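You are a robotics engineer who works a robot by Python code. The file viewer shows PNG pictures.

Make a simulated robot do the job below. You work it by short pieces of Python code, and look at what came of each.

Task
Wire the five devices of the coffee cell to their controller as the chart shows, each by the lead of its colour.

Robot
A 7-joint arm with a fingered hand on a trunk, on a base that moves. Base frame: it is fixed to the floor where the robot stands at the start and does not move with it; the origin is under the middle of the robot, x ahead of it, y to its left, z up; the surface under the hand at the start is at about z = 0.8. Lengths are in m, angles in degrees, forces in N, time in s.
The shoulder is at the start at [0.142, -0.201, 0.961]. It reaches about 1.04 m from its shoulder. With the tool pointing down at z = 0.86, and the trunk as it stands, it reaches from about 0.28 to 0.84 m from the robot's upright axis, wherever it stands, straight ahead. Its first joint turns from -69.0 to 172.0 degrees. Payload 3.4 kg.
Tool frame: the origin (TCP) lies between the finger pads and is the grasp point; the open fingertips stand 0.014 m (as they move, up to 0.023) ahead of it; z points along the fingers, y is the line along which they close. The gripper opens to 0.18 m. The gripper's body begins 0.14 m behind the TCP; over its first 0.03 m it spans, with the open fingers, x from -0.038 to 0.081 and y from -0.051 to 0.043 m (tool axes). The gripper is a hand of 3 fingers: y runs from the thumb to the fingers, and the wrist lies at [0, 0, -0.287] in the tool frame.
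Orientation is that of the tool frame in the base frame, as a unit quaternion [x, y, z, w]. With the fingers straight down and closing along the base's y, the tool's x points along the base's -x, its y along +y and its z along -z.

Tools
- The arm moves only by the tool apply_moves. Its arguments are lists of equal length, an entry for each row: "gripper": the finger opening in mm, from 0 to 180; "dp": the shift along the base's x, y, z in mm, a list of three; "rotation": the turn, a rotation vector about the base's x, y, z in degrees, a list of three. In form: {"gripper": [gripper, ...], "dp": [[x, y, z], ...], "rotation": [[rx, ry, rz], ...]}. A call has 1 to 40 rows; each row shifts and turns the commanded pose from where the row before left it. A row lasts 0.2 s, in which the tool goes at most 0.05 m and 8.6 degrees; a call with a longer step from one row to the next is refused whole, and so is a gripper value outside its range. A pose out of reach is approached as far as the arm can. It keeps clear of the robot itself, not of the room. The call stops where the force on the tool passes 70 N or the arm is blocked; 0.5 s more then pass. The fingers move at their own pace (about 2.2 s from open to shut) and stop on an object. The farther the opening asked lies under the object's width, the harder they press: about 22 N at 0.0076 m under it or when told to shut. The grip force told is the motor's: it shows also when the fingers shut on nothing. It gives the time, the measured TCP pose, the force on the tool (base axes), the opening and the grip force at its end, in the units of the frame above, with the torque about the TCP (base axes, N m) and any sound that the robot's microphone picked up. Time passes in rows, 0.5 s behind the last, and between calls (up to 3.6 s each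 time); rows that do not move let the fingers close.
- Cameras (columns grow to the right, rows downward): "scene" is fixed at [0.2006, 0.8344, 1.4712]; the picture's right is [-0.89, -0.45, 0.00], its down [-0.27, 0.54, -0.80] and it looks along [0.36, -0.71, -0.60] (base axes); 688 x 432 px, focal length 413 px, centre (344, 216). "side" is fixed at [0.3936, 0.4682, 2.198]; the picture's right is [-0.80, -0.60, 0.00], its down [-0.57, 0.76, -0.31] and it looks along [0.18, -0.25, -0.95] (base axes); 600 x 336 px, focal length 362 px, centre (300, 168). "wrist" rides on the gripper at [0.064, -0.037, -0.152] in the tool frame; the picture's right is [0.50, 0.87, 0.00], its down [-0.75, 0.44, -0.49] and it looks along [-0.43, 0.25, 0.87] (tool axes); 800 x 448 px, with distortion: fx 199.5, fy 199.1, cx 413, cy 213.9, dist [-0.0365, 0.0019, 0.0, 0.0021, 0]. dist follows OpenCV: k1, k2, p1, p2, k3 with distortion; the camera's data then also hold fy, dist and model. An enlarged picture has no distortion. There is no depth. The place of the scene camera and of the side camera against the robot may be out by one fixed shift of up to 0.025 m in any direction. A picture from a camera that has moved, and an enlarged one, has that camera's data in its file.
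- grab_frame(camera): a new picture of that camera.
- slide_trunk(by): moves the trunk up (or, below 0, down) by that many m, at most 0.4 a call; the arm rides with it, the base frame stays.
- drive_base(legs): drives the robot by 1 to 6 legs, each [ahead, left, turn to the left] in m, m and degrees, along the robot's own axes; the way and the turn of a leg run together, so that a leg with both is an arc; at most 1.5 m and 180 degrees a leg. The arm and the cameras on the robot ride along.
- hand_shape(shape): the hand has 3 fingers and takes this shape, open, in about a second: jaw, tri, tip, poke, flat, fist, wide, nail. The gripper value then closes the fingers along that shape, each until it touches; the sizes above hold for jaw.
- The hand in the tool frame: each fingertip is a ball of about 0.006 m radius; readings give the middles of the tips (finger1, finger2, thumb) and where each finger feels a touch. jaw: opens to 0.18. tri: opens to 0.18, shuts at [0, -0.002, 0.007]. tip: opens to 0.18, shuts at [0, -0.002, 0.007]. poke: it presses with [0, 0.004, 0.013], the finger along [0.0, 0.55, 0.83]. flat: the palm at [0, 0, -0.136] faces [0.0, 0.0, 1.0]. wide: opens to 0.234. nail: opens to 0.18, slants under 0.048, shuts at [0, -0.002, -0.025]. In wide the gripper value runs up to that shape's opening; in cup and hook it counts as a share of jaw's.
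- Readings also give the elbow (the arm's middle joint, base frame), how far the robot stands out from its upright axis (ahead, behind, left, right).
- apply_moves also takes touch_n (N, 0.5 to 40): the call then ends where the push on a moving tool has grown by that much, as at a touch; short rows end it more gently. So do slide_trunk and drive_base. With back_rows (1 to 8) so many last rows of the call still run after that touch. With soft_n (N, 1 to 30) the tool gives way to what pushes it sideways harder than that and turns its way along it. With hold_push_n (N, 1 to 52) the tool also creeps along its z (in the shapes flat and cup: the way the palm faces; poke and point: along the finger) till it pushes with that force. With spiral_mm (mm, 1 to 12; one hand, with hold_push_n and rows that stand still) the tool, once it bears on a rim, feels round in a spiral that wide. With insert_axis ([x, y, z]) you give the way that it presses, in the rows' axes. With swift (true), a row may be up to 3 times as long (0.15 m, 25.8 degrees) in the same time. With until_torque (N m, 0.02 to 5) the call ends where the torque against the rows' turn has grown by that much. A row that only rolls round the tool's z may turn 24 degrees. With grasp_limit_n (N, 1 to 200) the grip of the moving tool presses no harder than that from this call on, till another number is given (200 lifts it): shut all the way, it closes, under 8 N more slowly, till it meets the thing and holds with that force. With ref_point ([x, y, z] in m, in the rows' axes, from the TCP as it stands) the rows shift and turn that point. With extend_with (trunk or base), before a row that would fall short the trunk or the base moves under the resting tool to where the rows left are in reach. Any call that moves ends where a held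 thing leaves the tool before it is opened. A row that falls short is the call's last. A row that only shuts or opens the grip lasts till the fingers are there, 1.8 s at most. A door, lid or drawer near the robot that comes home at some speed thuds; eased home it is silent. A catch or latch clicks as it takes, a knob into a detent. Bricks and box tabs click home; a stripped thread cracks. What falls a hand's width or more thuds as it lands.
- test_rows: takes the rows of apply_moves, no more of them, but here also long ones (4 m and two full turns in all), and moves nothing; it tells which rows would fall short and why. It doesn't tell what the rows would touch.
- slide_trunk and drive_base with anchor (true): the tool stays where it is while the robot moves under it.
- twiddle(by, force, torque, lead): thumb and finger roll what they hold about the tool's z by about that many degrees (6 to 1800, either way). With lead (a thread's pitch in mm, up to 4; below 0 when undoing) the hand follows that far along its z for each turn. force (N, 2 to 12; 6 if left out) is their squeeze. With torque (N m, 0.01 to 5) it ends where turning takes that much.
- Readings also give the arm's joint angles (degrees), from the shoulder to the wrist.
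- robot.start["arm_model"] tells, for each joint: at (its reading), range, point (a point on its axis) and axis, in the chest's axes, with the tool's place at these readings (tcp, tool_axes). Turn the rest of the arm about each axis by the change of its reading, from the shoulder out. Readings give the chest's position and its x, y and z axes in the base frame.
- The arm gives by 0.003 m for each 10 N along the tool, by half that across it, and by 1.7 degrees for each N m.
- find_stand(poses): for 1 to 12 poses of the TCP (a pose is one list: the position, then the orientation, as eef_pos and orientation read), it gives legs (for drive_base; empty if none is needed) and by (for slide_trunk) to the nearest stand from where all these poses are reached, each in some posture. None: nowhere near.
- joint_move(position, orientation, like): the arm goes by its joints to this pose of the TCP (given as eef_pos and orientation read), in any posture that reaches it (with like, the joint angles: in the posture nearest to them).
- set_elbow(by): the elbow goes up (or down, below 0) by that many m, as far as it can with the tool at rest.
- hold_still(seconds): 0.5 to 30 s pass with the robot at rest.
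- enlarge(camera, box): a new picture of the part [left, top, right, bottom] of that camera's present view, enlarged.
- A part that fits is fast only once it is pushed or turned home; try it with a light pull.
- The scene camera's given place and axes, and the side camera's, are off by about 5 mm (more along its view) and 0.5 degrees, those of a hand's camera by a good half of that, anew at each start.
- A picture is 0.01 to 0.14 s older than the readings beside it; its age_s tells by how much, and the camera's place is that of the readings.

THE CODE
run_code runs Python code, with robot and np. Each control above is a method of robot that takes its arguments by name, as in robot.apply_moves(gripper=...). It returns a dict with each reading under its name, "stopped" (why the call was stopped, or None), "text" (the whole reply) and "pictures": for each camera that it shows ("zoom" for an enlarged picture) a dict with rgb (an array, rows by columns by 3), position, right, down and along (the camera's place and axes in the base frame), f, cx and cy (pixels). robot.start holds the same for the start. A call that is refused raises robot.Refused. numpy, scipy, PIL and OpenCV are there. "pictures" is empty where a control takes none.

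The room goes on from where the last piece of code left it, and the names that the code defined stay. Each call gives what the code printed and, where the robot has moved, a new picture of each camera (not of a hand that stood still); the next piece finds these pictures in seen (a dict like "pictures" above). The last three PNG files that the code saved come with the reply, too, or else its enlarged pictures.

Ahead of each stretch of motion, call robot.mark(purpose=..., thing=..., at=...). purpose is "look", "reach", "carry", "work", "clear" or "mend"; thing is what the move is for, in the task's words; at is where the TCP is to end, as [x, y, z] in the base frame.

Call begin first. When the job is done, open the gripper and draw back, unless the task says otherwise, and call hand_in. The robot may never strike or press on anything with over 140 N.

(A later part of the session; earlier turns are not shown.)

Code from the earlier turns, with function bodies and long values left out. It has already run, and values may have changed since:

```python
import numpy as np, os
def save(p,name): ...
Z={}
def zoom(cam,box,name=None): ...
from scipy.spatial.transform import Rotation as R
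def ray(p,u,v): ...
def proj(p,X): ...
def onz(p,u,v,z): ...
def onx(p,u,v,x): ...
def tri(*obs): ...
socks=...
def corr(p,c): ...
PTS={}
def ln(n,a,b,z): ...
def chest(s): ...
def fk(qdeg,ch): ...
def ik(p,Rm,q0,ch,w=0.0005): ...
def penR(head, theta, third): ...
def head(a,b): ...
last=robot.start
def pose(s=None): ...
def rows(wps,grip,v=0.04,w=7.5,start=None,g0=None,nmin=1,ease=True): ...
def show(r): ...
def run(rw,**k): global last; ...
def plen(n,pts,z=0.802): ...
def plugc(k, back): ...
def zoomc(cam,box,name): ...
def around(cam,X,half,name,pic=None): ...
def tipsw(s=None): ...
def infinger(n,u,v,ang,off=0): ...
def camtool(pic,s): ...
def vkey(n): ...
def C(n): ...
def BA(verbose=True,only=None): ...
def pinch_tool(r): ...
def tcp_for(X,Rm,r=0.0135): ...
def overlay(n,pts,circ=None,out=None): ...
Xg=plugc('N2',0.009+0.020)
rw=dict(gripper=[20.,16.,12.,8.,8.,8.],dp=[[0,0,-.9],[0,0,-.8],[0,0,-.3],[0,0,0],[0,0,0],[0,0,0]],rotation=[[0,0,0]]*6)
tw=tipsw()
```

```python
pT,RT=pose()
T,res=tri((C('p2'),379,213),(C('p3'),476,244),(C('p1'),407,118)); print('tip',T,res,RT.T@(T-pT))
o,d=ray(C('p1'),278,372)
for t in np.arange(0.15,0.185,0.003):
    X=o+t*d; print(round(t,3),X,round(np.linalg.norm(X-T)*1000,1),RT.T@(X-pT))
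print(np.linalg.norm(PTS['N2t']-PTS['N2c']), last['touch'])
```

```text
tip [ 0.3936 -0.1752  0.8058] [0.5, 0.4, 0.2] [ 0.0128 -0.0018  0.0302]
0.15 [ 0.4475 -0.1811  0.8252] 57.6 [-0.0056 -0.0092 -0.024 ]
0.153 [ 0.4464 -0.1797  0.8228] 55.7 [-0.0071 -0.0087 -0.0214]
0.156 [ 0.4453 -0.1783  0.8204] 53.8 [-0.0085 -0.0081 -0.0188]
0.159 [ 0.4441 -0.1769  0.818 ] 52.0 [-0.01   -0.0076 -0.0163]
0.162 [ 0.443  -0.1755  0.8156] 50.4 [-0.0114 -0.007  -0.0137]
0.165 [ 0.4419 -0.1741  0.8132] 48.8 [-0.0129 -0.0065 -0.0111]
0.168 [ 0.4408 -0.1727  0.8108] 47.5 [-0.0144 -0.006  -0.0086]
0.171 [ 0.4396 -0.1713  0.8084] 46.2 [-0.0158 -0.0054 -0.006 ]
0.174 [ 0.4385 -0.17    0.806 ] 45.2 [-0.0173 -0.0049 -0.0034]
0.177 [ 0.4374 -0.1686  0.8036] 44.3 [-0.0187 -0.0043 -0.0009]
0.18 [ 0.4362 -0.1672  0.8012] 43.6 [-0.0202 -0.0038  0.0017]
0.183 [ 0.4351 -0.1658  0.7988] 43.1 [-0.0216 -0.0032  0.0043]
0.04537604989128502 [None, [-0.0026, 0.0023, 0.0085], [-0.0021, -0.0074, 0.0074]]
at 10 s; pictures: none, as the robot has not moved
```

```python
for nm,obs in [('f2 dist',[(C('p3'),180,181),(C('p2'),196,174)]),('f2 knuckle',[(C('p3'),-1,-1)]),('f1 dist',[(C('p3'),377,30),(C('p2'),334,133)])]:
    if len(obs)<2: continue
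    X,res=tri(*obs); print(nm,X,res,RT.T@(X-pT)*1000)
print('disc r',27/Z['p3']['f']*((tw[1]-C('p3')['position'])@C('p3')['along']))
def onplane(n,u,v,P,nv):
    o,d=ray(C(n),u,v); return o+d*((P-o)@nv)/(d@nv)
sl=np.polyfit([PTS[k][1] for k in socks],[PTS[k][0] for k in socks],1); print('line',sl,np.degrees(np.arctan(sl[0])),[round((PTS[k][0]-np.polyval(sl,PTS[k][1]))*1000,1) for k in socks])
FIN=np.array([1,-sl[0],0]); FIN/=np.linalg.norm(FIN)
print('ctrl top',onplane('z2',272,301,PTS['DATA'],FIN),onplane('z2',567,83,PTS['DATA'],FIN),'bottom',onplane('z2',291,418,PTS['DATA'],FIN),onplane('z2',576,190,PTS['DATA'],FIN))
print('lamp top',onplane('z3',257,310,PTS['LAMP'],FIN),onplane('z3',330,261,PTS['LAMP'],FIN),'bottom',onplane('z3',262,391,PTS['LAMP'],FIN),onplane('z3',333,338,PTS['LAMP'],FIN))
print('relay bottom',onplane('z3',358,313,PTS['RELAY'],FIN),onplane('z3',422,265,PTS['RELAY'],FIN))
print('screen bottom',onplane('z3',444,245,PTS['SCREEN'],FIN),onplane('z3',500,202,PTS['SCREEN'],FIN))
print('code bottom',onplane('a1',452,245,PTS['CODE'],FIN),onplane('a1',553,165,PTS['CODE'],FIN),'top',onplane('a1',431,172,PTS['CODE'],FIN),onplane('a1',539,95,PTS['CODE'],FIN))
print('cup bottom',onplane('a1',240,415,PTS['CUP'],FIN),onplane('a1',368,312,PTS['CUP'],FIN))
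for nm,uv in [('VIDEO',[(430,239),(448,228),(449,243),(432,255)]),('DATA',[(316,328),(332,319),(334,333),(318,343)])]:
    print(nm,[((onplane('z2',*a,PTS[nm],FIN)-PTS[nm])*1000).round(1) for a in uv])
print('screen',[((onplane('n2',*a,PTS['SCREEN'],FIN)-PTS['SCREEN'])*1000).round(1) for a in [(133,235),(214,241),(186,262),(104,258)]])
```

```text
f2 dist [ 0.4509 -0.1425  0.8229] [0.3, 0.3] [-24.8852  24.324  -20.2519]
f1 dist [ 0.4202 -0.1679  0.855 ] [0.2, 0.2] [ 26.041   18.985  -20.6518]
disc r 0.005770047994719029
line [0.0413 0.796 ] 2.3621151215758904 [np.float64(-0.2), np.float64(-0.3), np.float64(-0.3), np.float64(0.4), np.float64(-0.6), np.float64(-0.1), np.float64(0.1), np.float64(0.6), np.float64(-0.5), np.float64(0.9)]
ctrl top [0.8049 0.2181 0.8785] [ 0.7939 -0.0476  0.8787] bottom [0.805  0.2203 0.803 ] [ 0.7939 -0.0489  0.8019]
lamp top [ 0.7918 -0.101   0.8625] [ 0.7882 -0.1878  0.8583] bottom [ 0.7917 -0.1016  0.8032] [ 0.7882 -0.1887  0.8   ]
relay bottom [ 0.787  -0.2219  0.8035] [ 0.7833 -0.3108  0.8007]
screen bottom [ 0.7824 -0.3442  0.802 ] [ 0.7788 -0.4317  0.8002]
code bottom [0.8121 0.401  0.8017] [0.8085 0.315  0.8006] top [0.812  0.3997 0.86  ] [0.8084 0.3125 0.8569]
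cup bottom [0.8197 0.5515 0.8009] [0.8161 0.4642 0.8007]
VIDEO [array([0.3, 8. , 6.3]), array([-0.3, -8.4,  4.6]), array([-0.3, -7.7, -5.4]), array([ 0.3,  8.1, -4.6])]
DATA [array([0.3, 6.2, 5.5]), array([-0.3, -6.5,  3.6]), array([-0.3, -6.3, -5.6]), array([ 0.3,  6.6, -4.1])]
screen [array([-0.4, -8.5, -3.4]), array([ 0.4,  8.6, -3.3]), array([0.4, 8.6, 3.3]), array([-0.3, -7.6,  3.5])]
at 10 s; pictures: none, as the robot has not moved
```

```python
def Rz(a): return R.from_euler('z',a,degrees=True).as_matrix()
def gripR(head,theta,side=1,twist=0):
    # level pinch, leaning back by theta. side=+1: thumb on the plug's left; -1: on its right. twist=30 is the straddling pose
    h=np.radians(head);t=np.radians(theta)
    f=np.array([np.cos(h),np.sin(h),0]);up=np.array([0,0,1.]);l=np.cross(up,f)
    z=np.sin(t)*f-np.cos(t)*up; y=-side*l; x=np.cross(y,z)
    return np.stack([x,y,z],1)@Rz(-side*twist)
print(np.abs(gripR(170,50,1,30)-penR(170,50,'f1')).max())
HIN=np.degrees(np.arctan2(FIN[1],FIN[0]))
Tn=T.copy(); hdn=186.6; fn=np.array([np.cos(np.radians(hdn)),np.sin(np.radians(hdn)),0])
Xg=Tn-fn*0.0255
Rf=gripR(hdn,37,1,0)
def chain(wps,grip=10):
    p,Rm=pose(); dp=[];dr=[]
    for a,b in wps:
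        dp.append(((a-p)*1000).tolist()); dr.append(R.from_matrix(b@Rm.T).as_rotvec(degrees=True).tolist()); p,Rm=a,b
    return dict(gripper=[grip]*len(dp),dp=dp,rotation=dr)
pre=PTS['LAMP']-FIN*0.045
for name,hs in [('ccw',[245,300,360+HIN]),('cw',[125,60,HIN])]:
    w=[(Xg+[0,0,.005],Rf),(Xg+[0,0,.07],Rf)]+[(Xg+(pre-Xg)*s+[0,0,dz],gripR(h,th,1,0)) for s,dz,h,th in zip([.3,.65,1],[.07,.06,0],hs,[25,25,37])]+[(pre+FIN*0.03,gripR(HIN,37,1,0))]
    print(name,robot.test_rows(**chain(w))['text'])
    q=np.array(last['joint angles'])
    for a,b in w:
        q,e,pts=ik(a,b,q,chest(last)); print(q.round(0),round(e,4),pts[3])
```

```text
1.1102230246251565e-16
ccw would fall short: row 4 (row 4: joint 2, 6 at its end (1 is at the shoulder); short by 0.107 m and 51.0 degrees; another posture of the arm reaches the last pose; with extend_with the robot looks for a place from which the rows are in reach)
fingertips at the last pose, as now bent (base frame): [[0.782, -0.147, 0.837], [0.776, -0.153, 0.832], [0.779, -0.136, 0.834]]
[-27. 139.  45. 107. -41.  96. 130.] 0.0 [ 0.3924 -0.4355  1.1367]
[-22. 138.  48. 105. -37. 103. 130.] 0.0 [ 0.3759 -0.4354  1.1584]
[-31. 147.  71.  99. -63. 112.  85.] 0.0 [ 0.426  -0.3824  1.149 ]
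[-36. 147.  81.  97. -86. 108.  29.] 0.0 [ 0.439  -0.3813  1.1288]
[ -37.  134.   75.  106. -103.   72.  -25.] 0.0 [ 0.4027 -0.4517  1.0934]
[ -38.  136.   74.  100. -102.   70.  -28.] 0.0 [ 0.4127 -0.4413  1.0931]
cw would fall short: row 4, 5, 6 (row 4: joint 2, 7 at its end (1 is at the shoulder); short by 0.07 m and 40.0 degrees; another posture of the arm reaches the last pose; with extend_with the robot looks for a place from which the rows are in reach)
fingertips at the last pose, as now bent (base frame): [[0.782, -0.147, 0.837], [0.776, -0.153, 0.832], [0.779, -0.136, 0.834]]
[-27. 139.  45. 107. -41.  96. 130.] 0.0 [ 0.3924 -0.4355  1.1367]
[-22. 138.  48. 105. -37. 103. 130.] 0.0 [ 0.3759 -0.4354  1.1584]
[  0. 137.  21. 105. -25.  77. 165.] 0.0 [ 0.2875 -0.4533  1.2135]
[ 13. 147. -10. 123.  16.  32. 172.] 0.0336 [ 0.2336 -0.4126  1.2703]
[-53. 131.  86. 127.  64. -84. 172.] 0.0 [ 0.4128 -0.4672  1.0237]
[-48. 133.  80. 121.  66. -78. 171.] 0.0 [ 0.4168 -0.4569  1.046 ]
at 10 s; pictures: scene, wrist, side
```

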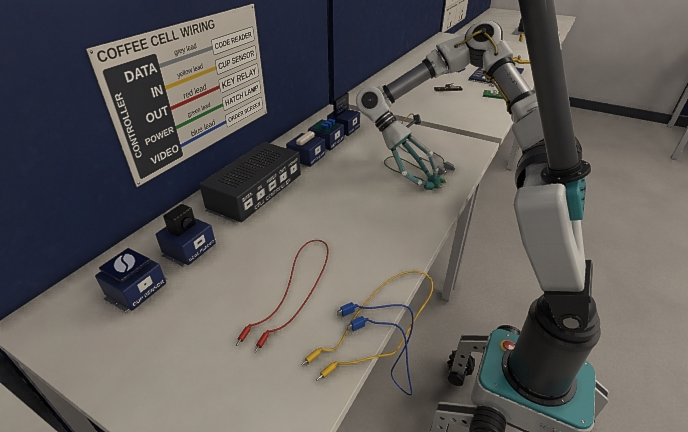

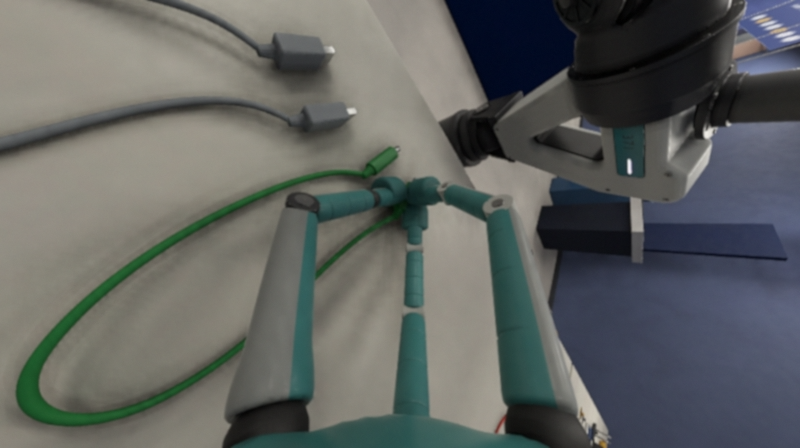

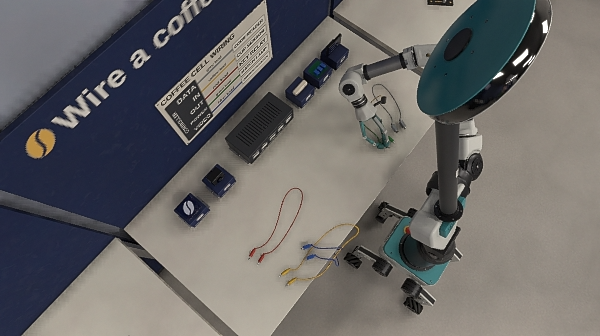

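```python
robot.mark(purpose="mend",thing="green lead, first plug",at=[float(x) for x in Xg+[0,0,.006]])
ZT=0.8066   # ball centre when it rests on the table
Rp=gripR(hdn,37,1,30)
def tip_tool(i,r): a=np.radians([30,150,270][i]); return np.array([r*np.cos(a),r*np.sin(a),0.007])
r_open=0.018
mid=(tip_tool(1,r_open)+tip_tool(2,r_open))/2
pp=np.array([Xg[0],Xg[1],ZT+0.0003])-Rp@mid
p,Rm=pose()
rw=rows([(pp+[0,0,.0025],Rp)],24,nmin=5)
rw={'gripper':[24.]+rw['gripper']+[24.,24.],'dp':[[0,0,1.5]]+rw['dp']+[[0,0,-2.5],[0,0,-1.5]],'rotation':[[0,0,0]]+rw['rotation']+[[0,0,0]]*2}
print(pp)
run(rw); tw=tipsw(); print(tw)
```

```text
[ 0.416  -0.1726  0.8179]
clock: 12.5
eef_pos: [0.4163, -0.1723, 0.8188]
orientation: [-0.296, 0.902, 0.065, -0.307]
ft_force: [-0.1, -0.7, 2.7]
moment: [-0.03, 0.03, -0.01]
opening: 0.0248
grasp_force: 0.0
shape: jaw
fingertips: [[0.016, 0.0085, 0.0076], [-0.0155, 0.0096, 0.0073], [-0.0001, -0.0173, 0.0076]]
touch: [-, [-0.0171, 0.0058, 0.0142], [-0.0035, -0.019, 0.0143]]
joint angles: [-22.1, 140.4, 42.0, 108.9, -38.7, 94.3, 98.8]
elbow: [0.3818, -0.4304, 1.1585]
joints allow a turn about the tool's z of: [80.0, -290.0]
trunk travel left (down, up): [-0.076, 0.466]
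robot x, y, heading: [0.0035, -0.0004, -0.2]
stands out: [0.686, 0.255, 0.237, 0.52]
chest position: [0.1278, -0.0036, 0.9691]
chest axes: [[0.9096, 0.0017, -0.4154], [0.0, 1.0, 0.004], [0.4154, -0.0036, 0.9096]]
[[ 0.3974 -0.175   0.8235]
 [ 0.4171 -0.156   0.8078]
 [ 0.4204 -0.1869  0.8075]]
at 12 s; pictures: scene, wrist, side
```

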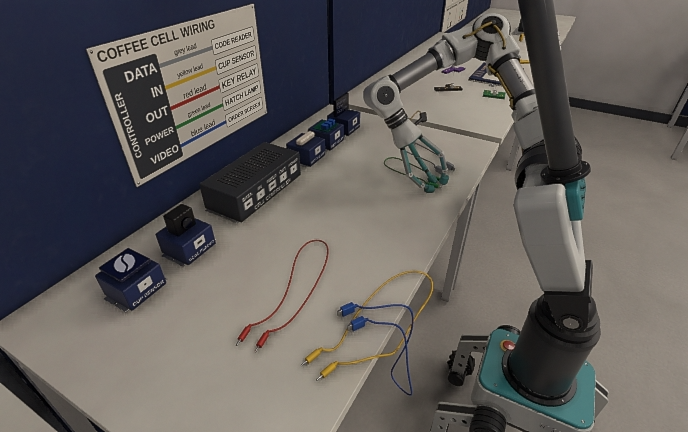

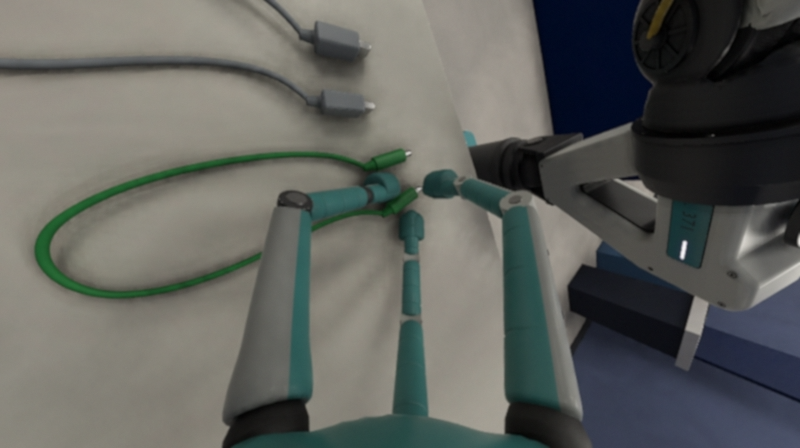

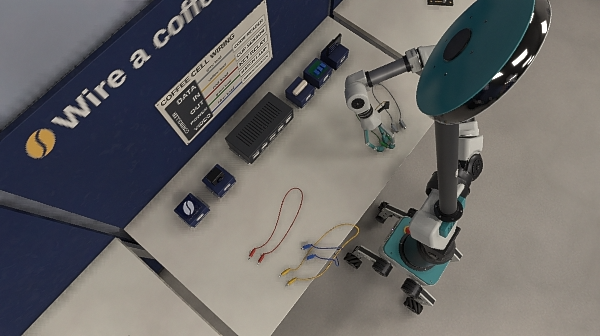

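```python
zoomc('wrist',[365,160,465,230],'q1'); around('side',Xg,25,'q2'); around('scene',Xg,25,'q3')
for n in ['q1','q2','q3']:
    overlay(n,[Tn,Tn-fn*0.0454,Xg,(tw[1]+tw[2])/2],[(t,.0063) for t in tw])
```

```text
at 12 s; pictures: q1.png, q2.png, q3.png
```

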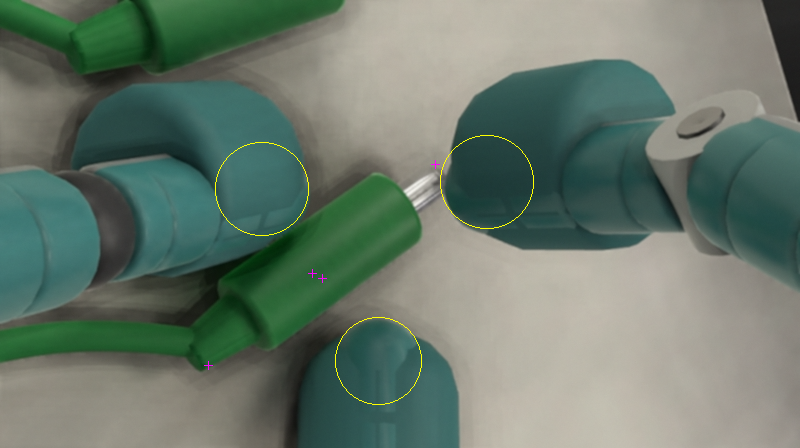

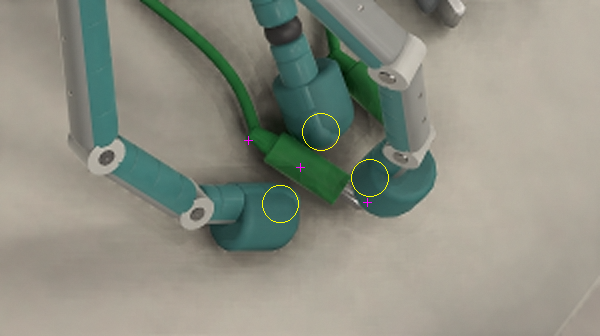

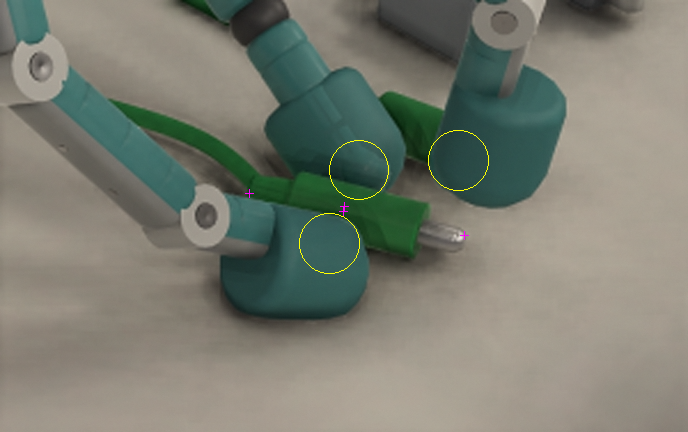

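```python
def poses_to_rows(ps,gs,start=None):
    p,Rm=start or pose(); dp=[];dr=[]
    for a,b in ps:
        dp.append(((a-p)*1000).round(3).tolist()); dr.append(R.from_matrix(b@Rm.T).as_rotvec(degrees=True).round(4).tolist()); p,Rm=a,b
    return dict(gripper=[float(g) for g in gs],dp=dp,rotation=dr)
def scoop(X,hd,side,theta,zt,steps):
    # X on the plug's axis; steps: (twist, thumb radius, thumb offset from the axis, gripper)
    h=np.radians(hd); l=np.array([-np.sin(h),np.cos(h),0]); ps=[]
    for tw_,r,off,g in steps:
        Rm=gripR(hd,theta,side,tw_); W=np.array([X[0],X[1],zt])+side*l*off
        ps.append((W-Rm@np.array([0,-r,0.007]),Rm))
    return poses_to_rows(ps,[s[3] for s in steps])
steps=[(30,.0162,.014,20.5),(27,.0145,.0125,17),(20,.0145,.012,17),(12,.0145,.0115,17),(4,.0145,.0115,13.5),(-2,.0145,.0115,10),(-2,.0145,.0115,0),(-2,.0145,.0115,0),(-2,.0145,.0115,0)]
rw=scoop((tw[1]+tw[2])/2,hdn,1,37,0.8068,steps); print(rw['dp'])
run(rw,grasp_limit_n=14); tw=tipsw(); print(tw)
```

```text
[[0.206, 0.625, -1.535], [1.159, 0.527, -0.913], [1.149, 1.347, -0.977], [1.421, 1.229, -1.17], [1.557, 0.464, -1.206], [1.201, 0.166, -0.913], [0.0, 0.0, 0.0], [0.0, 0.0, 0.0], [0.0, 0.0, 0.0]]
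clock: 14.4
eef_pos: [0.4224, -0.1683, 0.8147]
orientation: [-0.038, 0.946, -0.024, -0.321]
ft_force: [-2.5, 1.8, 10.1]
mean force: [-2.12, 1.28, 10.44]
moment: [0.0, 0.14, 0.0]
opening: 0.0151
grasp_force: 4.2
shape: jaw
fingertips: [[0.0101, 0.0031, 0.005], [-0.0032, 0.0078, 0.0047], [0.0001, -0.0104, 0.0061]]
touch: [[0.0097, -0.0001, 0.0119], [-0.0037, 0.0041, 0.0058], [-0.0011, -0.0067, 0.0069]]
joint angles: [-23.3, 141.9, 41.8, 107.2, -38.0, 94.4, 129.8]
elbow: [0.3925, -0.422, 1.157]
joints allow a turn about the tool's z of: [50.0, -320.0]
trunk travel left (down, up): [-0.076, 0.466]
robot x, y, heading: [0.0035, -0.0004, -0.2]
stands out: [0.695, 0.255, 0.237, 0.511]
chest position: [0.128, -0.003, 0.9679]
chest axes: [[0.9093, 0.0015, -0.4161], [0.0, 1.0, 0.0035], [0.4161, -0.0031, 0.9093]]
[[ 0.4111 -0.1661  0.8168]
 [ 0.4214 -0.1607  0.8089]
 [ 0.4195 -0.1791  0.8101]]
at 14 s; pictures: scene, wrist, side
```

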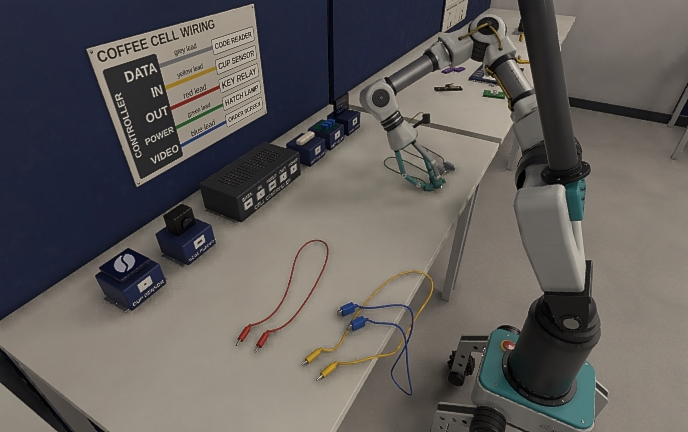

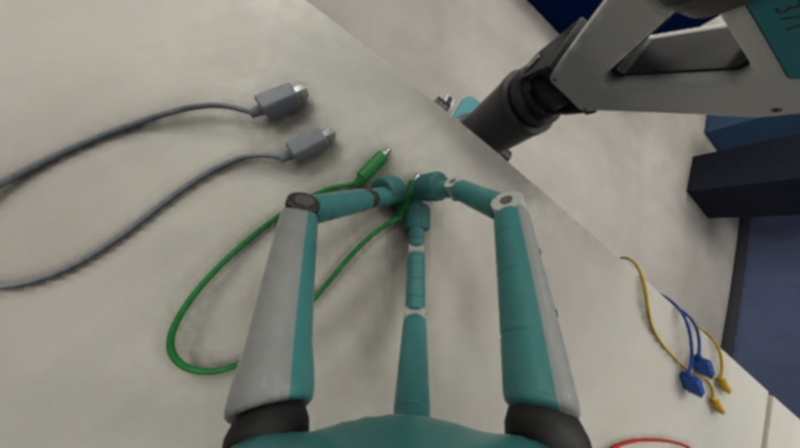

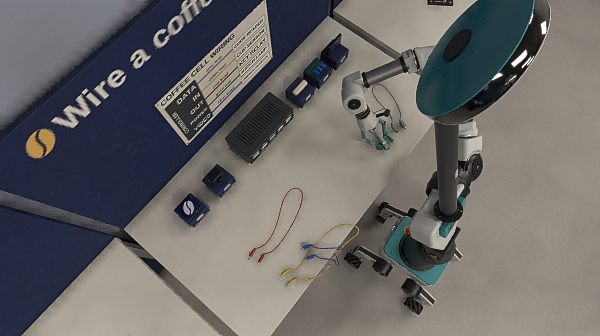

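```python
zoomc('wrist',[365,150,465,230],'r1'); around('side',Xg,25,'r2'); around('scene',Xg,25,'r3')
for n in ['r1','r2','r3']:
    overlay(n,[Tn,Tn-fn*0.0454],[(t,.0063) for t in tw])
```

```text
at 14 s; pictures: r1.png, r2.png, r3.png
```

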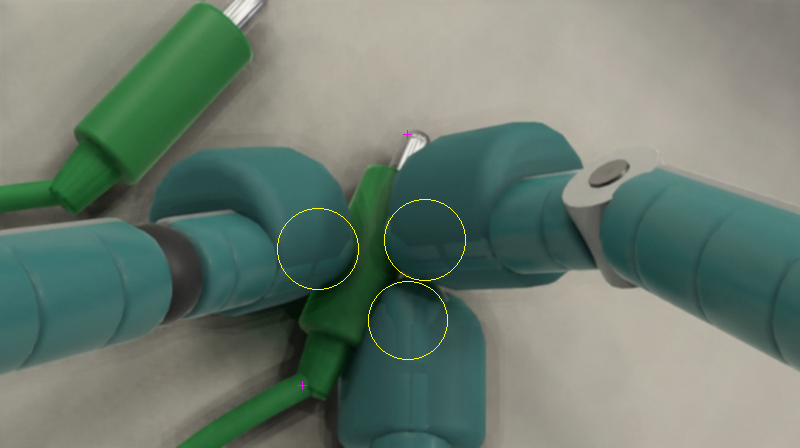

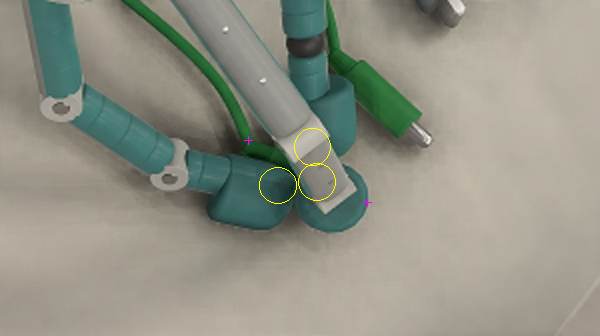

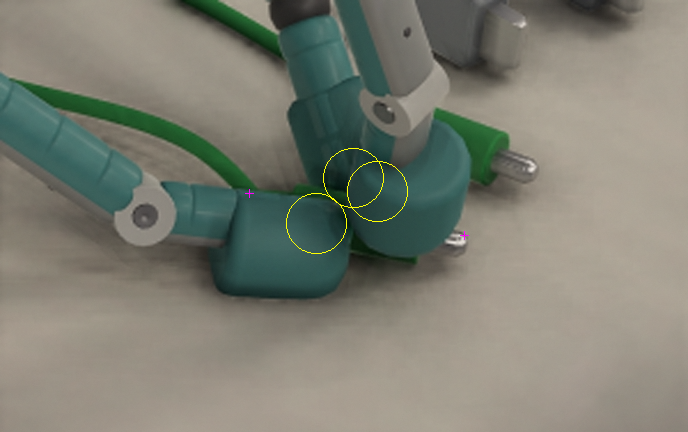

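```python
robot.mark(purpose="carry",thing="green lead, first plug to HATCH LAMP",at=[float(x) for x in PTS['LAMP']-FIN*0.02])
dz=[0.5,1,2,3,5,6,6,3]
run(dict(gripper=[0.]*len(dz),dp=[[0,0,z] for z in dz],rotation=[[0,0,0]]*len(dz)),grasp_limit_n=14); tw=tipsw(); print(tw)
```

```text
clock: 16.4
eef_pos: [0.4232, -0.1698, 0.8293]
orientation: [-0.037, 0.947, -0.023, -0.319]
ft_force: [-0.3, -0.1, -0.7]
moment: [-0.05, 0.01, -0.01]
opening: 0.0
grasp_force: 4.7
shape: jaw
fingertips: [[0.006, 0.0035, 0.009], [-0.0057, 0.0022, 0.0085], [0.0, -0.0068, 0.0076]]
joint angles: [-21.3, 141.9, 41.7, 107.1, -37.0, 95.7, 129.7]
elbow: [0.3839, -0.4215, 1.1649]
joints allow a turn about the tool's z of: [50.0, -320.0]
trunk travel left (down, up): [-0.075, 0.467]
robot x, y, heading: [0.0035, -0.0004, -0.2]
stands out: [0.694, 0.255, 0.237, 0.512]
chest position: [0.1292, -0.0032, 0.9684]
chest axes: [[0.9087, 0.0017, -0.4175], [0.0, 1.0, 0.0041], [0.4175, -0.0037, 0.9087]]
stopped in row 8: the held thing left the tool; the commanded pose is now the measured one
[[ 0.4127 -0.1672  0.8257]
 [ 0.4224 -0.1679  0.819 ]
 [ 0.4192 -0.1771  0.8234]]
at 16 s; pictures: scene, wrist, side
```

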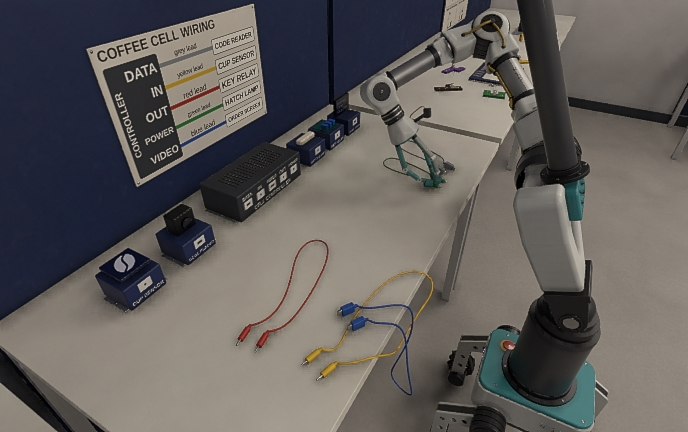

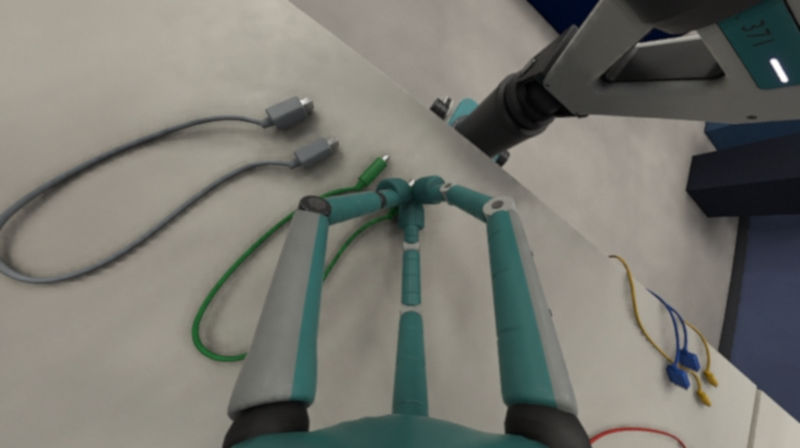

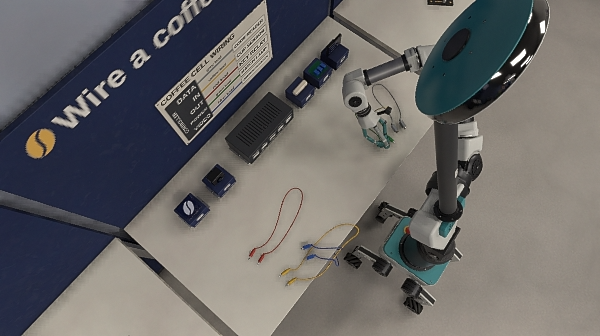

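```python
zoomc('wrist',[360,140,470,240],'s1'); around('side',tw.mean(0),25,'s2'); around('scene',tw.mean(0)-[0,0,.008],25,'s3')
for n in ['s1','s2','s3']:
    overlay(n,[],[(t,.0063) for t in tw])
```

```text
at 16 s; pictures: s1.png, s2.png, s3.png
```

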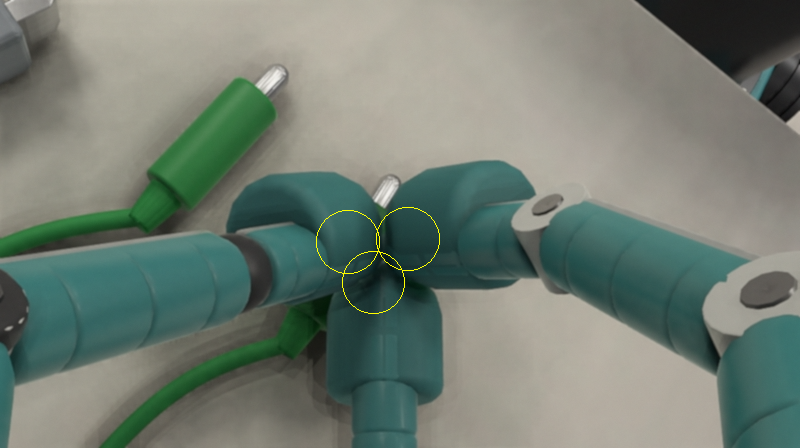

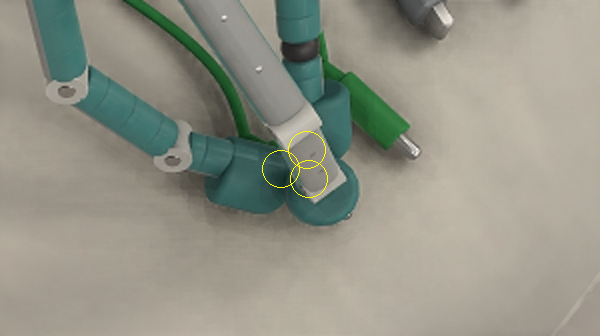

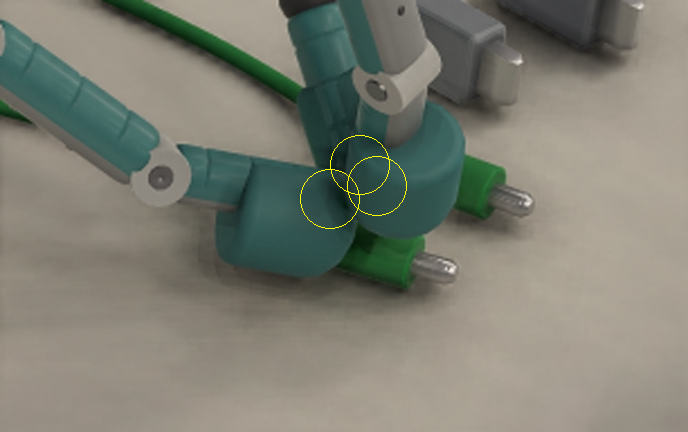

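```python
T2,res=tri((C('s1'),391,181),(C('s3'),457,270)); print(T2,res)
Cn=onz(C('s1'),287,350,0.8055); print(Cn,np.linalg.norm(Cn-T2))
fn=T2-Cn; fn[2]=0; fn/=np.linalg.norm(fn); hdn=np.degrees(np.arctan2(fn[1],fn[0]))%360; print(hdn)
Xg=T2-fn*0.0235
robot.mark(purpose="mend",thing="green lead, first plug",at=[float(Xg[0]),float(Xg[1]),0.80])
Rv=gripR(hdn,0,1,0)
run(rows([(np.array([Xg[0],Xg[1],0.852]),Rv)],24))
last=robot.hand_shape(shape='nail'); show(last)
run(dict(gripper=[26.]*3,dp=[[0,0,0]]*3,rotation=[[0,0,0]]*3),grasp_limit_n=200)
```

```text
[ 0.3956 -0.1738  0.8055] [1.4, 1.4]
[ 0.4415 -0.1747  0.8055] 0.04585222121622277
178.8175948344261
clock: 18.6
eef_pos: [0.4178, -0.1731, 0.8519]
orientation: [0.009, 1.0, 0.0, 0.0]
ft_force: [-0.3, 0.4, -0.2]
moment: [0.01, -0.02, -0.01]
opening: 0.0242
grasp_force: 0.1
shape: jaw
fingertips: [[0.0163, 0.0092, 0.0073], [-0.0156, 0.0095, 0.0077], [-0.0011, -0.0176, 0.0073]]
joint angles: [1.3, 128.0, 45.1, 129.4, -53.6, 79.9, 149.4]
elbow: [0.2602, -0.4884, 1.1886]
joints allow a turn about the tool's z of: [40.0, -340.0]
trunk travel left (down, up): [-0.075, 0.467]
robot x, y, heading: [0.0034, -0.0004, -0.2]
stands out: [0.526, 0.255, 0.237, 0.577]
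chest position: [0.1275, -0.0042, 0.9682]
chest axes: [[0.9094, 0.0019, -0.416], [0.0, 1.0, 0.0045], [0.416, -0.0041, 0.9094]]
clock: 19.5
eef_pos: [0.4178, -0.1731, 0.852]
orientation: [0.009, 1.0, 0.0, 0.0]
ft_force: [0.1, 0.1, -0.7]
moment: [0.02, 0.0, -0.02]
opening: 0.1801
grasp_force: 0.0
shape: nail
fingertips: [[0.0839, 0.0485, 0.0071], [-0.0823, 0.0468, 0.0074], [-0.0011, -0.0961, 0.0077]]
joint angles: [1.3, 128.1, 45.0, 129.4, -53.6, 79.9, 149.4]
elbow: [0.2602, -0.4884, 1.1886]
trunk travel left (down, up): [-0.075, 0.467]
robot x, y, heading: [0.0035, -0.0004, -0.2]
stands out: [0.526, 0.255, 0.237, 0.577]
chest position: [0.1274, -0.0042, 0.9683]
chest axes: [[0.9094, 0.0018, -0.4159], [0.0, 1.0, 0.0044], [0.4159, -0.004, 0.9094]]
clock: 22.4
eef_pos: [0.4178, -0.1731, 0.8519]
orientation: [0.009, 1.0, 0.0, 0.0]
ft_force: [0.0, 0.1, -0.1]
mean force: [0.06, 0.07, 0.13]
moment: [-0.03, -0.01, 0.01]
opening: 0.0262
grasp_force: 0.0
shape: nail
fingertips: [[0.0162, 0.0094, -0.0249], [-0.0159, 0.0097, -0.0249], [0.0001, -0.0192, -0.0248]]
joint angles: [1.3, 128.1, 45.0, 129.4, -53.6, 79.9, 149.4]
elbow: [0.2602, -0.4884, 1.1886]
joints allow a turn about the tool's z of: [40.0, -340.0]
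trunk travel left (down, up): [-0.075, 0.467]
robot x, y, heading: [0.0035, -0.0004, -0.2]
stands out: [0.526, 0.256, 0.237, 0.577]
chest position: [0.1275, -0.0042, 0.9683]
chest axes: [[0.9094, 0.0018, -0.4159], [0.0, 1.0, 0.0044], [0.4159, -0.004, 0.9094]]
at 22 s; pictures: scene, wrist, side
```

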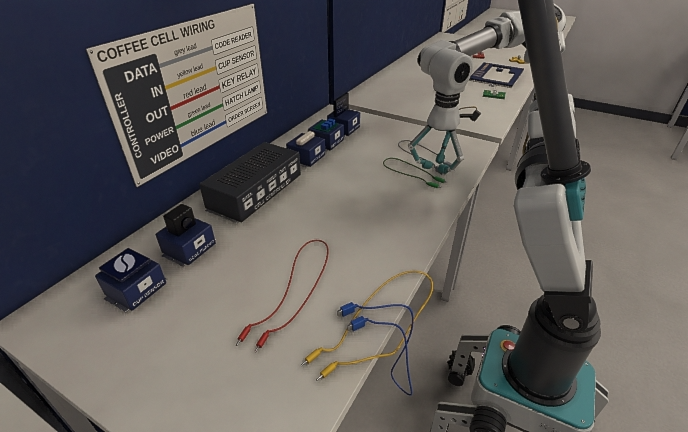

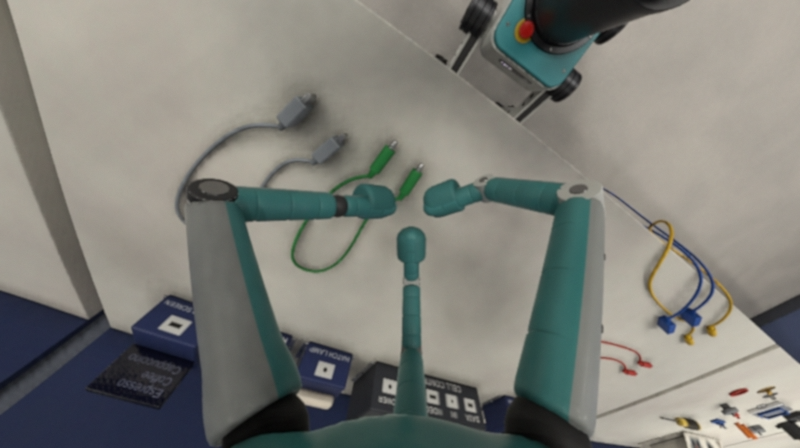

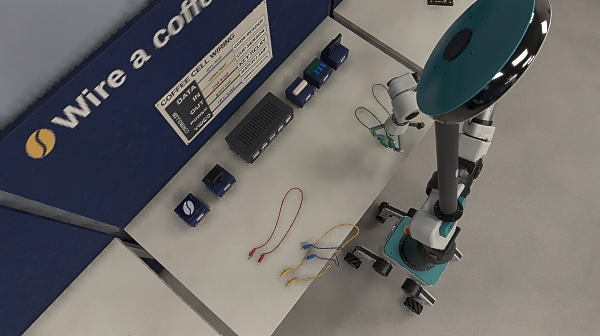

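```python
tw=tipsw(); pT,RT=pose()
around('scene',tw.mean(0)+[0,0,.02],40,'t1'); around('scene',tw.mean(0),18,'t2'); zoomc('wrist',[350,170,480,270],'t3')
for n in ['t1','t2','t3']: overlay(n,[],[(t,.006) for t in tw])
```

```text
at 22 s; pictures: t1.png, t2.png, t3.png
```

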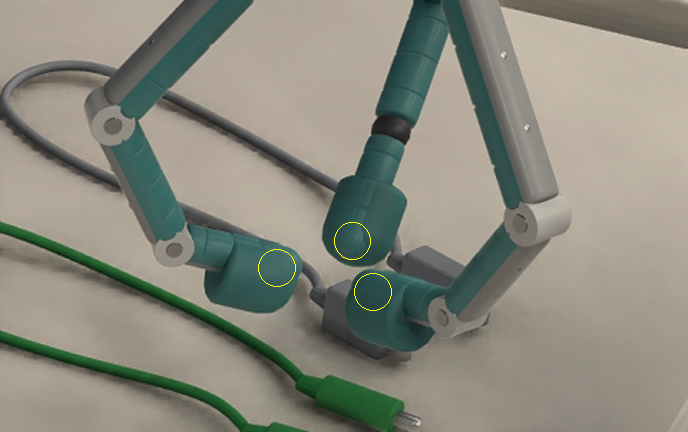

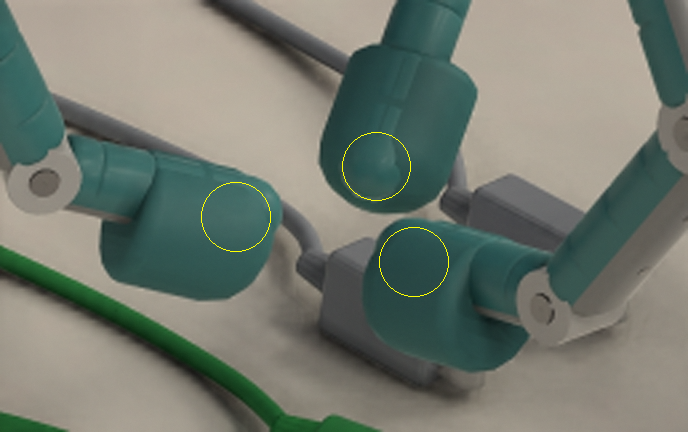

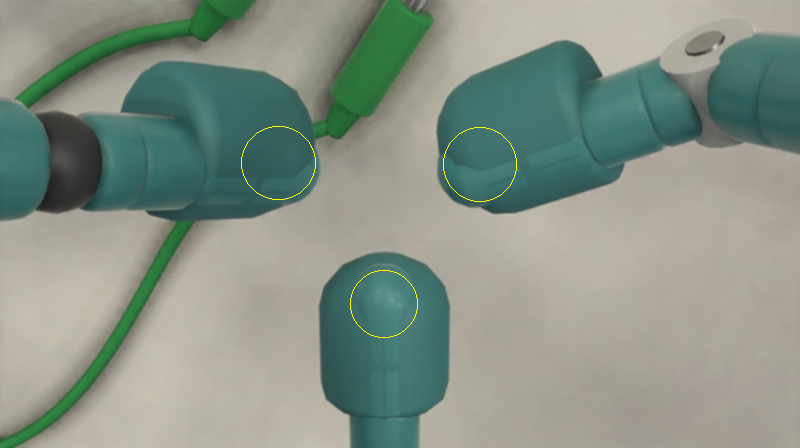

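```python
print('dist',infinger('t1',174,249,150,0.006),'knuckle',infinger('t1',112,125,150,0.007))
Xg=T2-fn*0.0232
pgv=np.array([Xg[0],Xg[1],0.8065])-Rv@np.array([0,-0.004,-0.025]); print(pgv)
p,Rm=pose(); d=(pgv-p)*1000
dz=[-12,-22,-18,-8,-4,-2.5,-2,-1.5,-1.5,-1.5]; print(sum(dz),d)
rw=dict(gripper=[26.]*len(dz),dp=[[d[0]/2 if i<2 else 0,d[1]/2 if i<2 else 0,z] for i,z in enumerate(dz)],rotation=[[0,0,0]]*len(dz))
run({k:v[:4] for k,v in rw.items()})
run({k:v[4:] for k,v in rw.items()},touch_n=3)
tw=tipsw(); print(tw)
```

```text
dist (array([ 54.6, -35.8]), 0.85) knuckle (array([ 79.4, -81.3]), 0.87)
[ 0.4189 -0.1702  0.7815]
-73.0 [  1.0984   2.858  -70.4   ]
clock: 23.7
eef_pos: [0.421, -0.1702, 0.7918]
orientation: [0.009, 1.0, 0.0, 0.0]
ft_force: [0.9, -0.4, -0.1]
moment: [0.0, -0.02, -0.05]
opening: 0.0264
grasp_force: 0.0
shape: nail
fingertips: [[0.0166, 0.0099, -0.0246], [-0.0172, 0.0104, -0.0255], [0.0005, -0.0197, -0.0248]]
joint angles: [-4.4, 129.3, 41.7, 133.2, -60.7, 72.0, 152.9]
elbow: [0.288, -0.483, 1.1762]
joints allow a turn about the tool's z of: [30.0, -330.0]
trunk travel left (down, up): [-0.075, 0.467]
robot x, y, heading: [0.0035, -0.0004, -0.2]
stands out: [0.531, 0.255, 0.237, 0.572]
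chest position: [0.126, -0.0045, 0.9677]
chest axes: [[0.9101, 0.0018, -0.4144], [0.0, 1.0, 0.0043], [0.4145, -0.004, 0.9101]]
clock: 25.6
eef_pos: [0.42, -0.1716, 0.7812]
orientation: [0.009, 1.0, -0.001, 0.0]
ft_force: [-1.1, -0.3, 2.3]
moment: [-0.05, -0.01, -0.03]
opening: 0.026
grasp_force: 0.0
shape: nail
fingertips: [[0.0166, 0.0099, -0.0246], [-0.0172, 0.0104, -0.0255], [-0.0001, -0.0188, -0.0241]]
touch: [-, -, [0.0, -0.0183, -0.0182]]
joint angles: [-5.2, 129.7, 40.8, 133.7, -61.9, 70.6, 153.5]
elbow: [0.2875, -0.4866, 1.1762]
joints allow a turn about the tool's z of: [30.0, -330.0]
trunk travel left (down, up): [-0.076, 0.466]
robot x, y, heading: [0.0035, -0.0004, -0.2]
stands out: [0.531, 0.255, 0.237, 0.571]
chest position: [0.1256, -0.0046, 0.9677]
chest axes: [[0.9102, 0.0018, -0.4141], [0.0, 1.0, 0.0044], [0.4141, -0.004, 0.9102]]
stopped in row 6: the force on the tool changed by as much as was asked; the commanded pose now lies on the row's line, as far along as the tool got
[[ 0.4036 -0.1614  0.8058]
 [ 0.4374 -0.1615  0.8067]
 [ 0.4198 -0.1904  0.8053]]
at 26 s; pictures: scene, wrist, side
```

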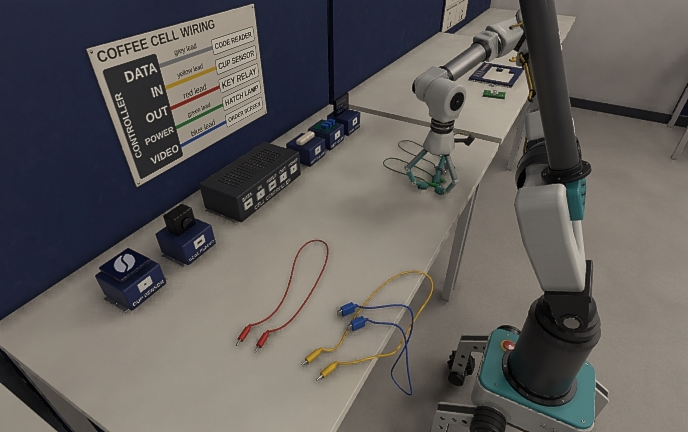

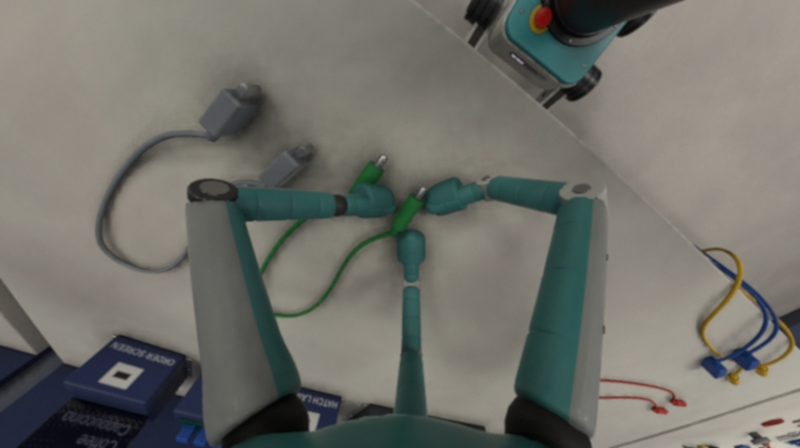

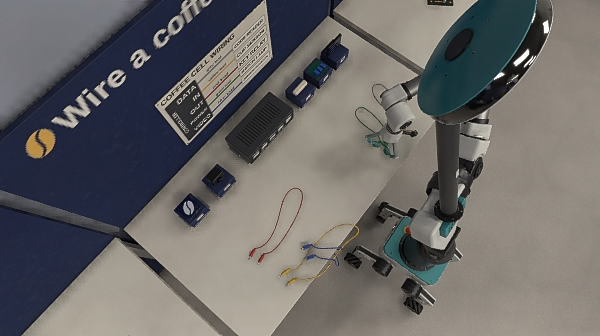

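```python
zoomc('wrist',[350,170,480,270],'u1'); around('scene',tw.mean(0),22,'u2')
for n in ['u1','u2']: overlay(n,[T2,Cn,Xg],[(t,.006) for t in tw])
```

```text
at 26 s; pictures: u1.png, u2.png
```

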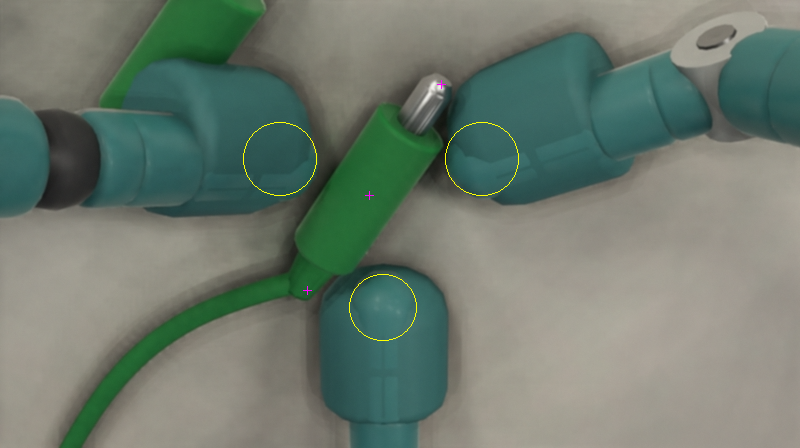

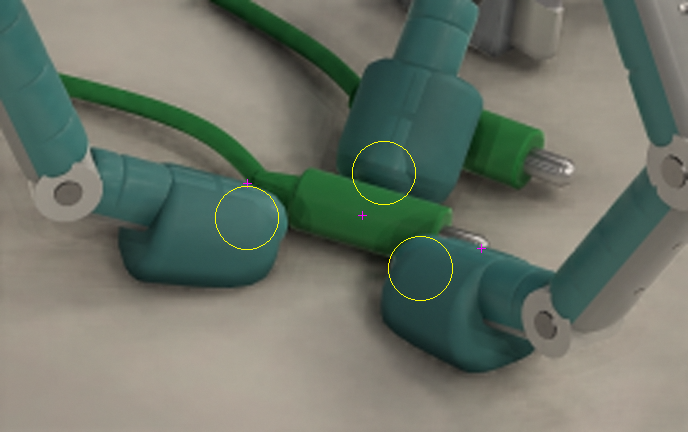

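```python
run(dict(gripper=[26.,0.,0.,0.],dp=[[-1,0.3,0],[0,0,0],[0,0,0],[0,0,0]],rotation=[[0,0,0]]*4),grasp_limit_n=5,hold_push_n=3)
tw=tipsw(); print(tw)
```

```text
clock: 27.4
eef_pos: [0.4195, -0.1697, 0.7816]
orientation: [0.009, 1.0, -0.001, 0.0]
ft_force: [0.8, -0.3, 1.9]
mean force: [-0.17, -0.28, 2.04]
moment: [-0.03, 0.0, 0.03]
opening: 0.0136
grasp_force: 5.4
shape: nail
fingertips: [[0.0074, 0.0058, -0.026], [-0.0074, 0.0059, -0.0262], [0.0, -0.0146, -0.0246]]
touch: [[0.0082, 0.0011, -0.0254], [-0.0066, 0.0007, -0.0252], [0.0006, -0.0108, -0.0229]]
joint angles: [-5.2, 129.8, 40.8, 133.9, -61.9, 70.4, 153.7]
elbow: [0.2936, -0.4808, 1.1788]
joints allow a turn about the tool's z of: [30.0, -330.0]
trunk travel left (down, up): [-0.076, 0.466]
robot x, y, heading: [0.0035, -0.0004, -0.2]
stands out: [0.531, 0.256, 0.237, 0.57]
chest position: [0.1258, -0.0046, 0.9677]
chest axes: [[0.9102, 0.0018, -0.4142], [0.0, 1.0, 0.0044], [0.4142, -0.004, 0.9102]]
[[ 0.4122 -0.1637  0.8076]
 [ 0.427  -0.1639  0.8078]
 [ 0.4192 -0.1842  0.8062]]
at 27 s; pictures: scene, wrist, side
```

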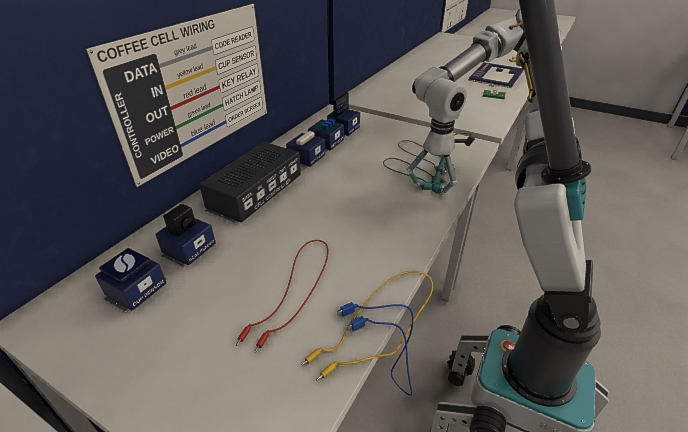

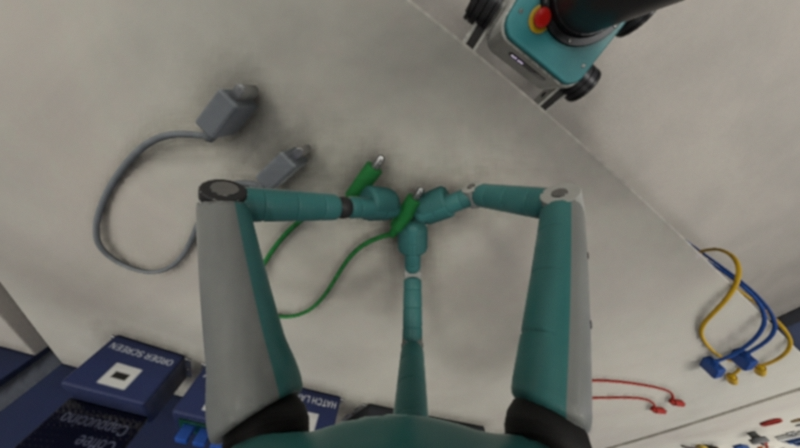

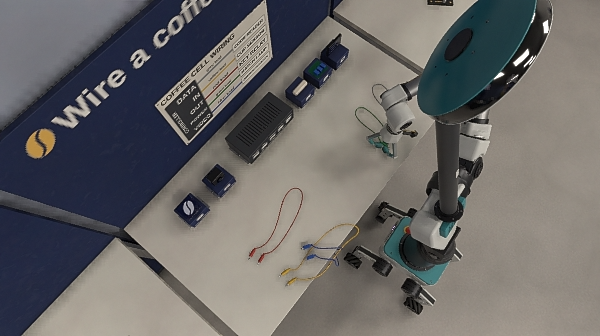

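```python
zoomc('wrist',[350,170,480,270],'u3'); around('scene',tw.mean(0),22,'u4')
for n in ['u3','u4']: overlay(n,[T2,Cn,Xg],[(t,.006) for t in tw])
```

```text
at 27 s; pictures: u3.png, u4.png
```

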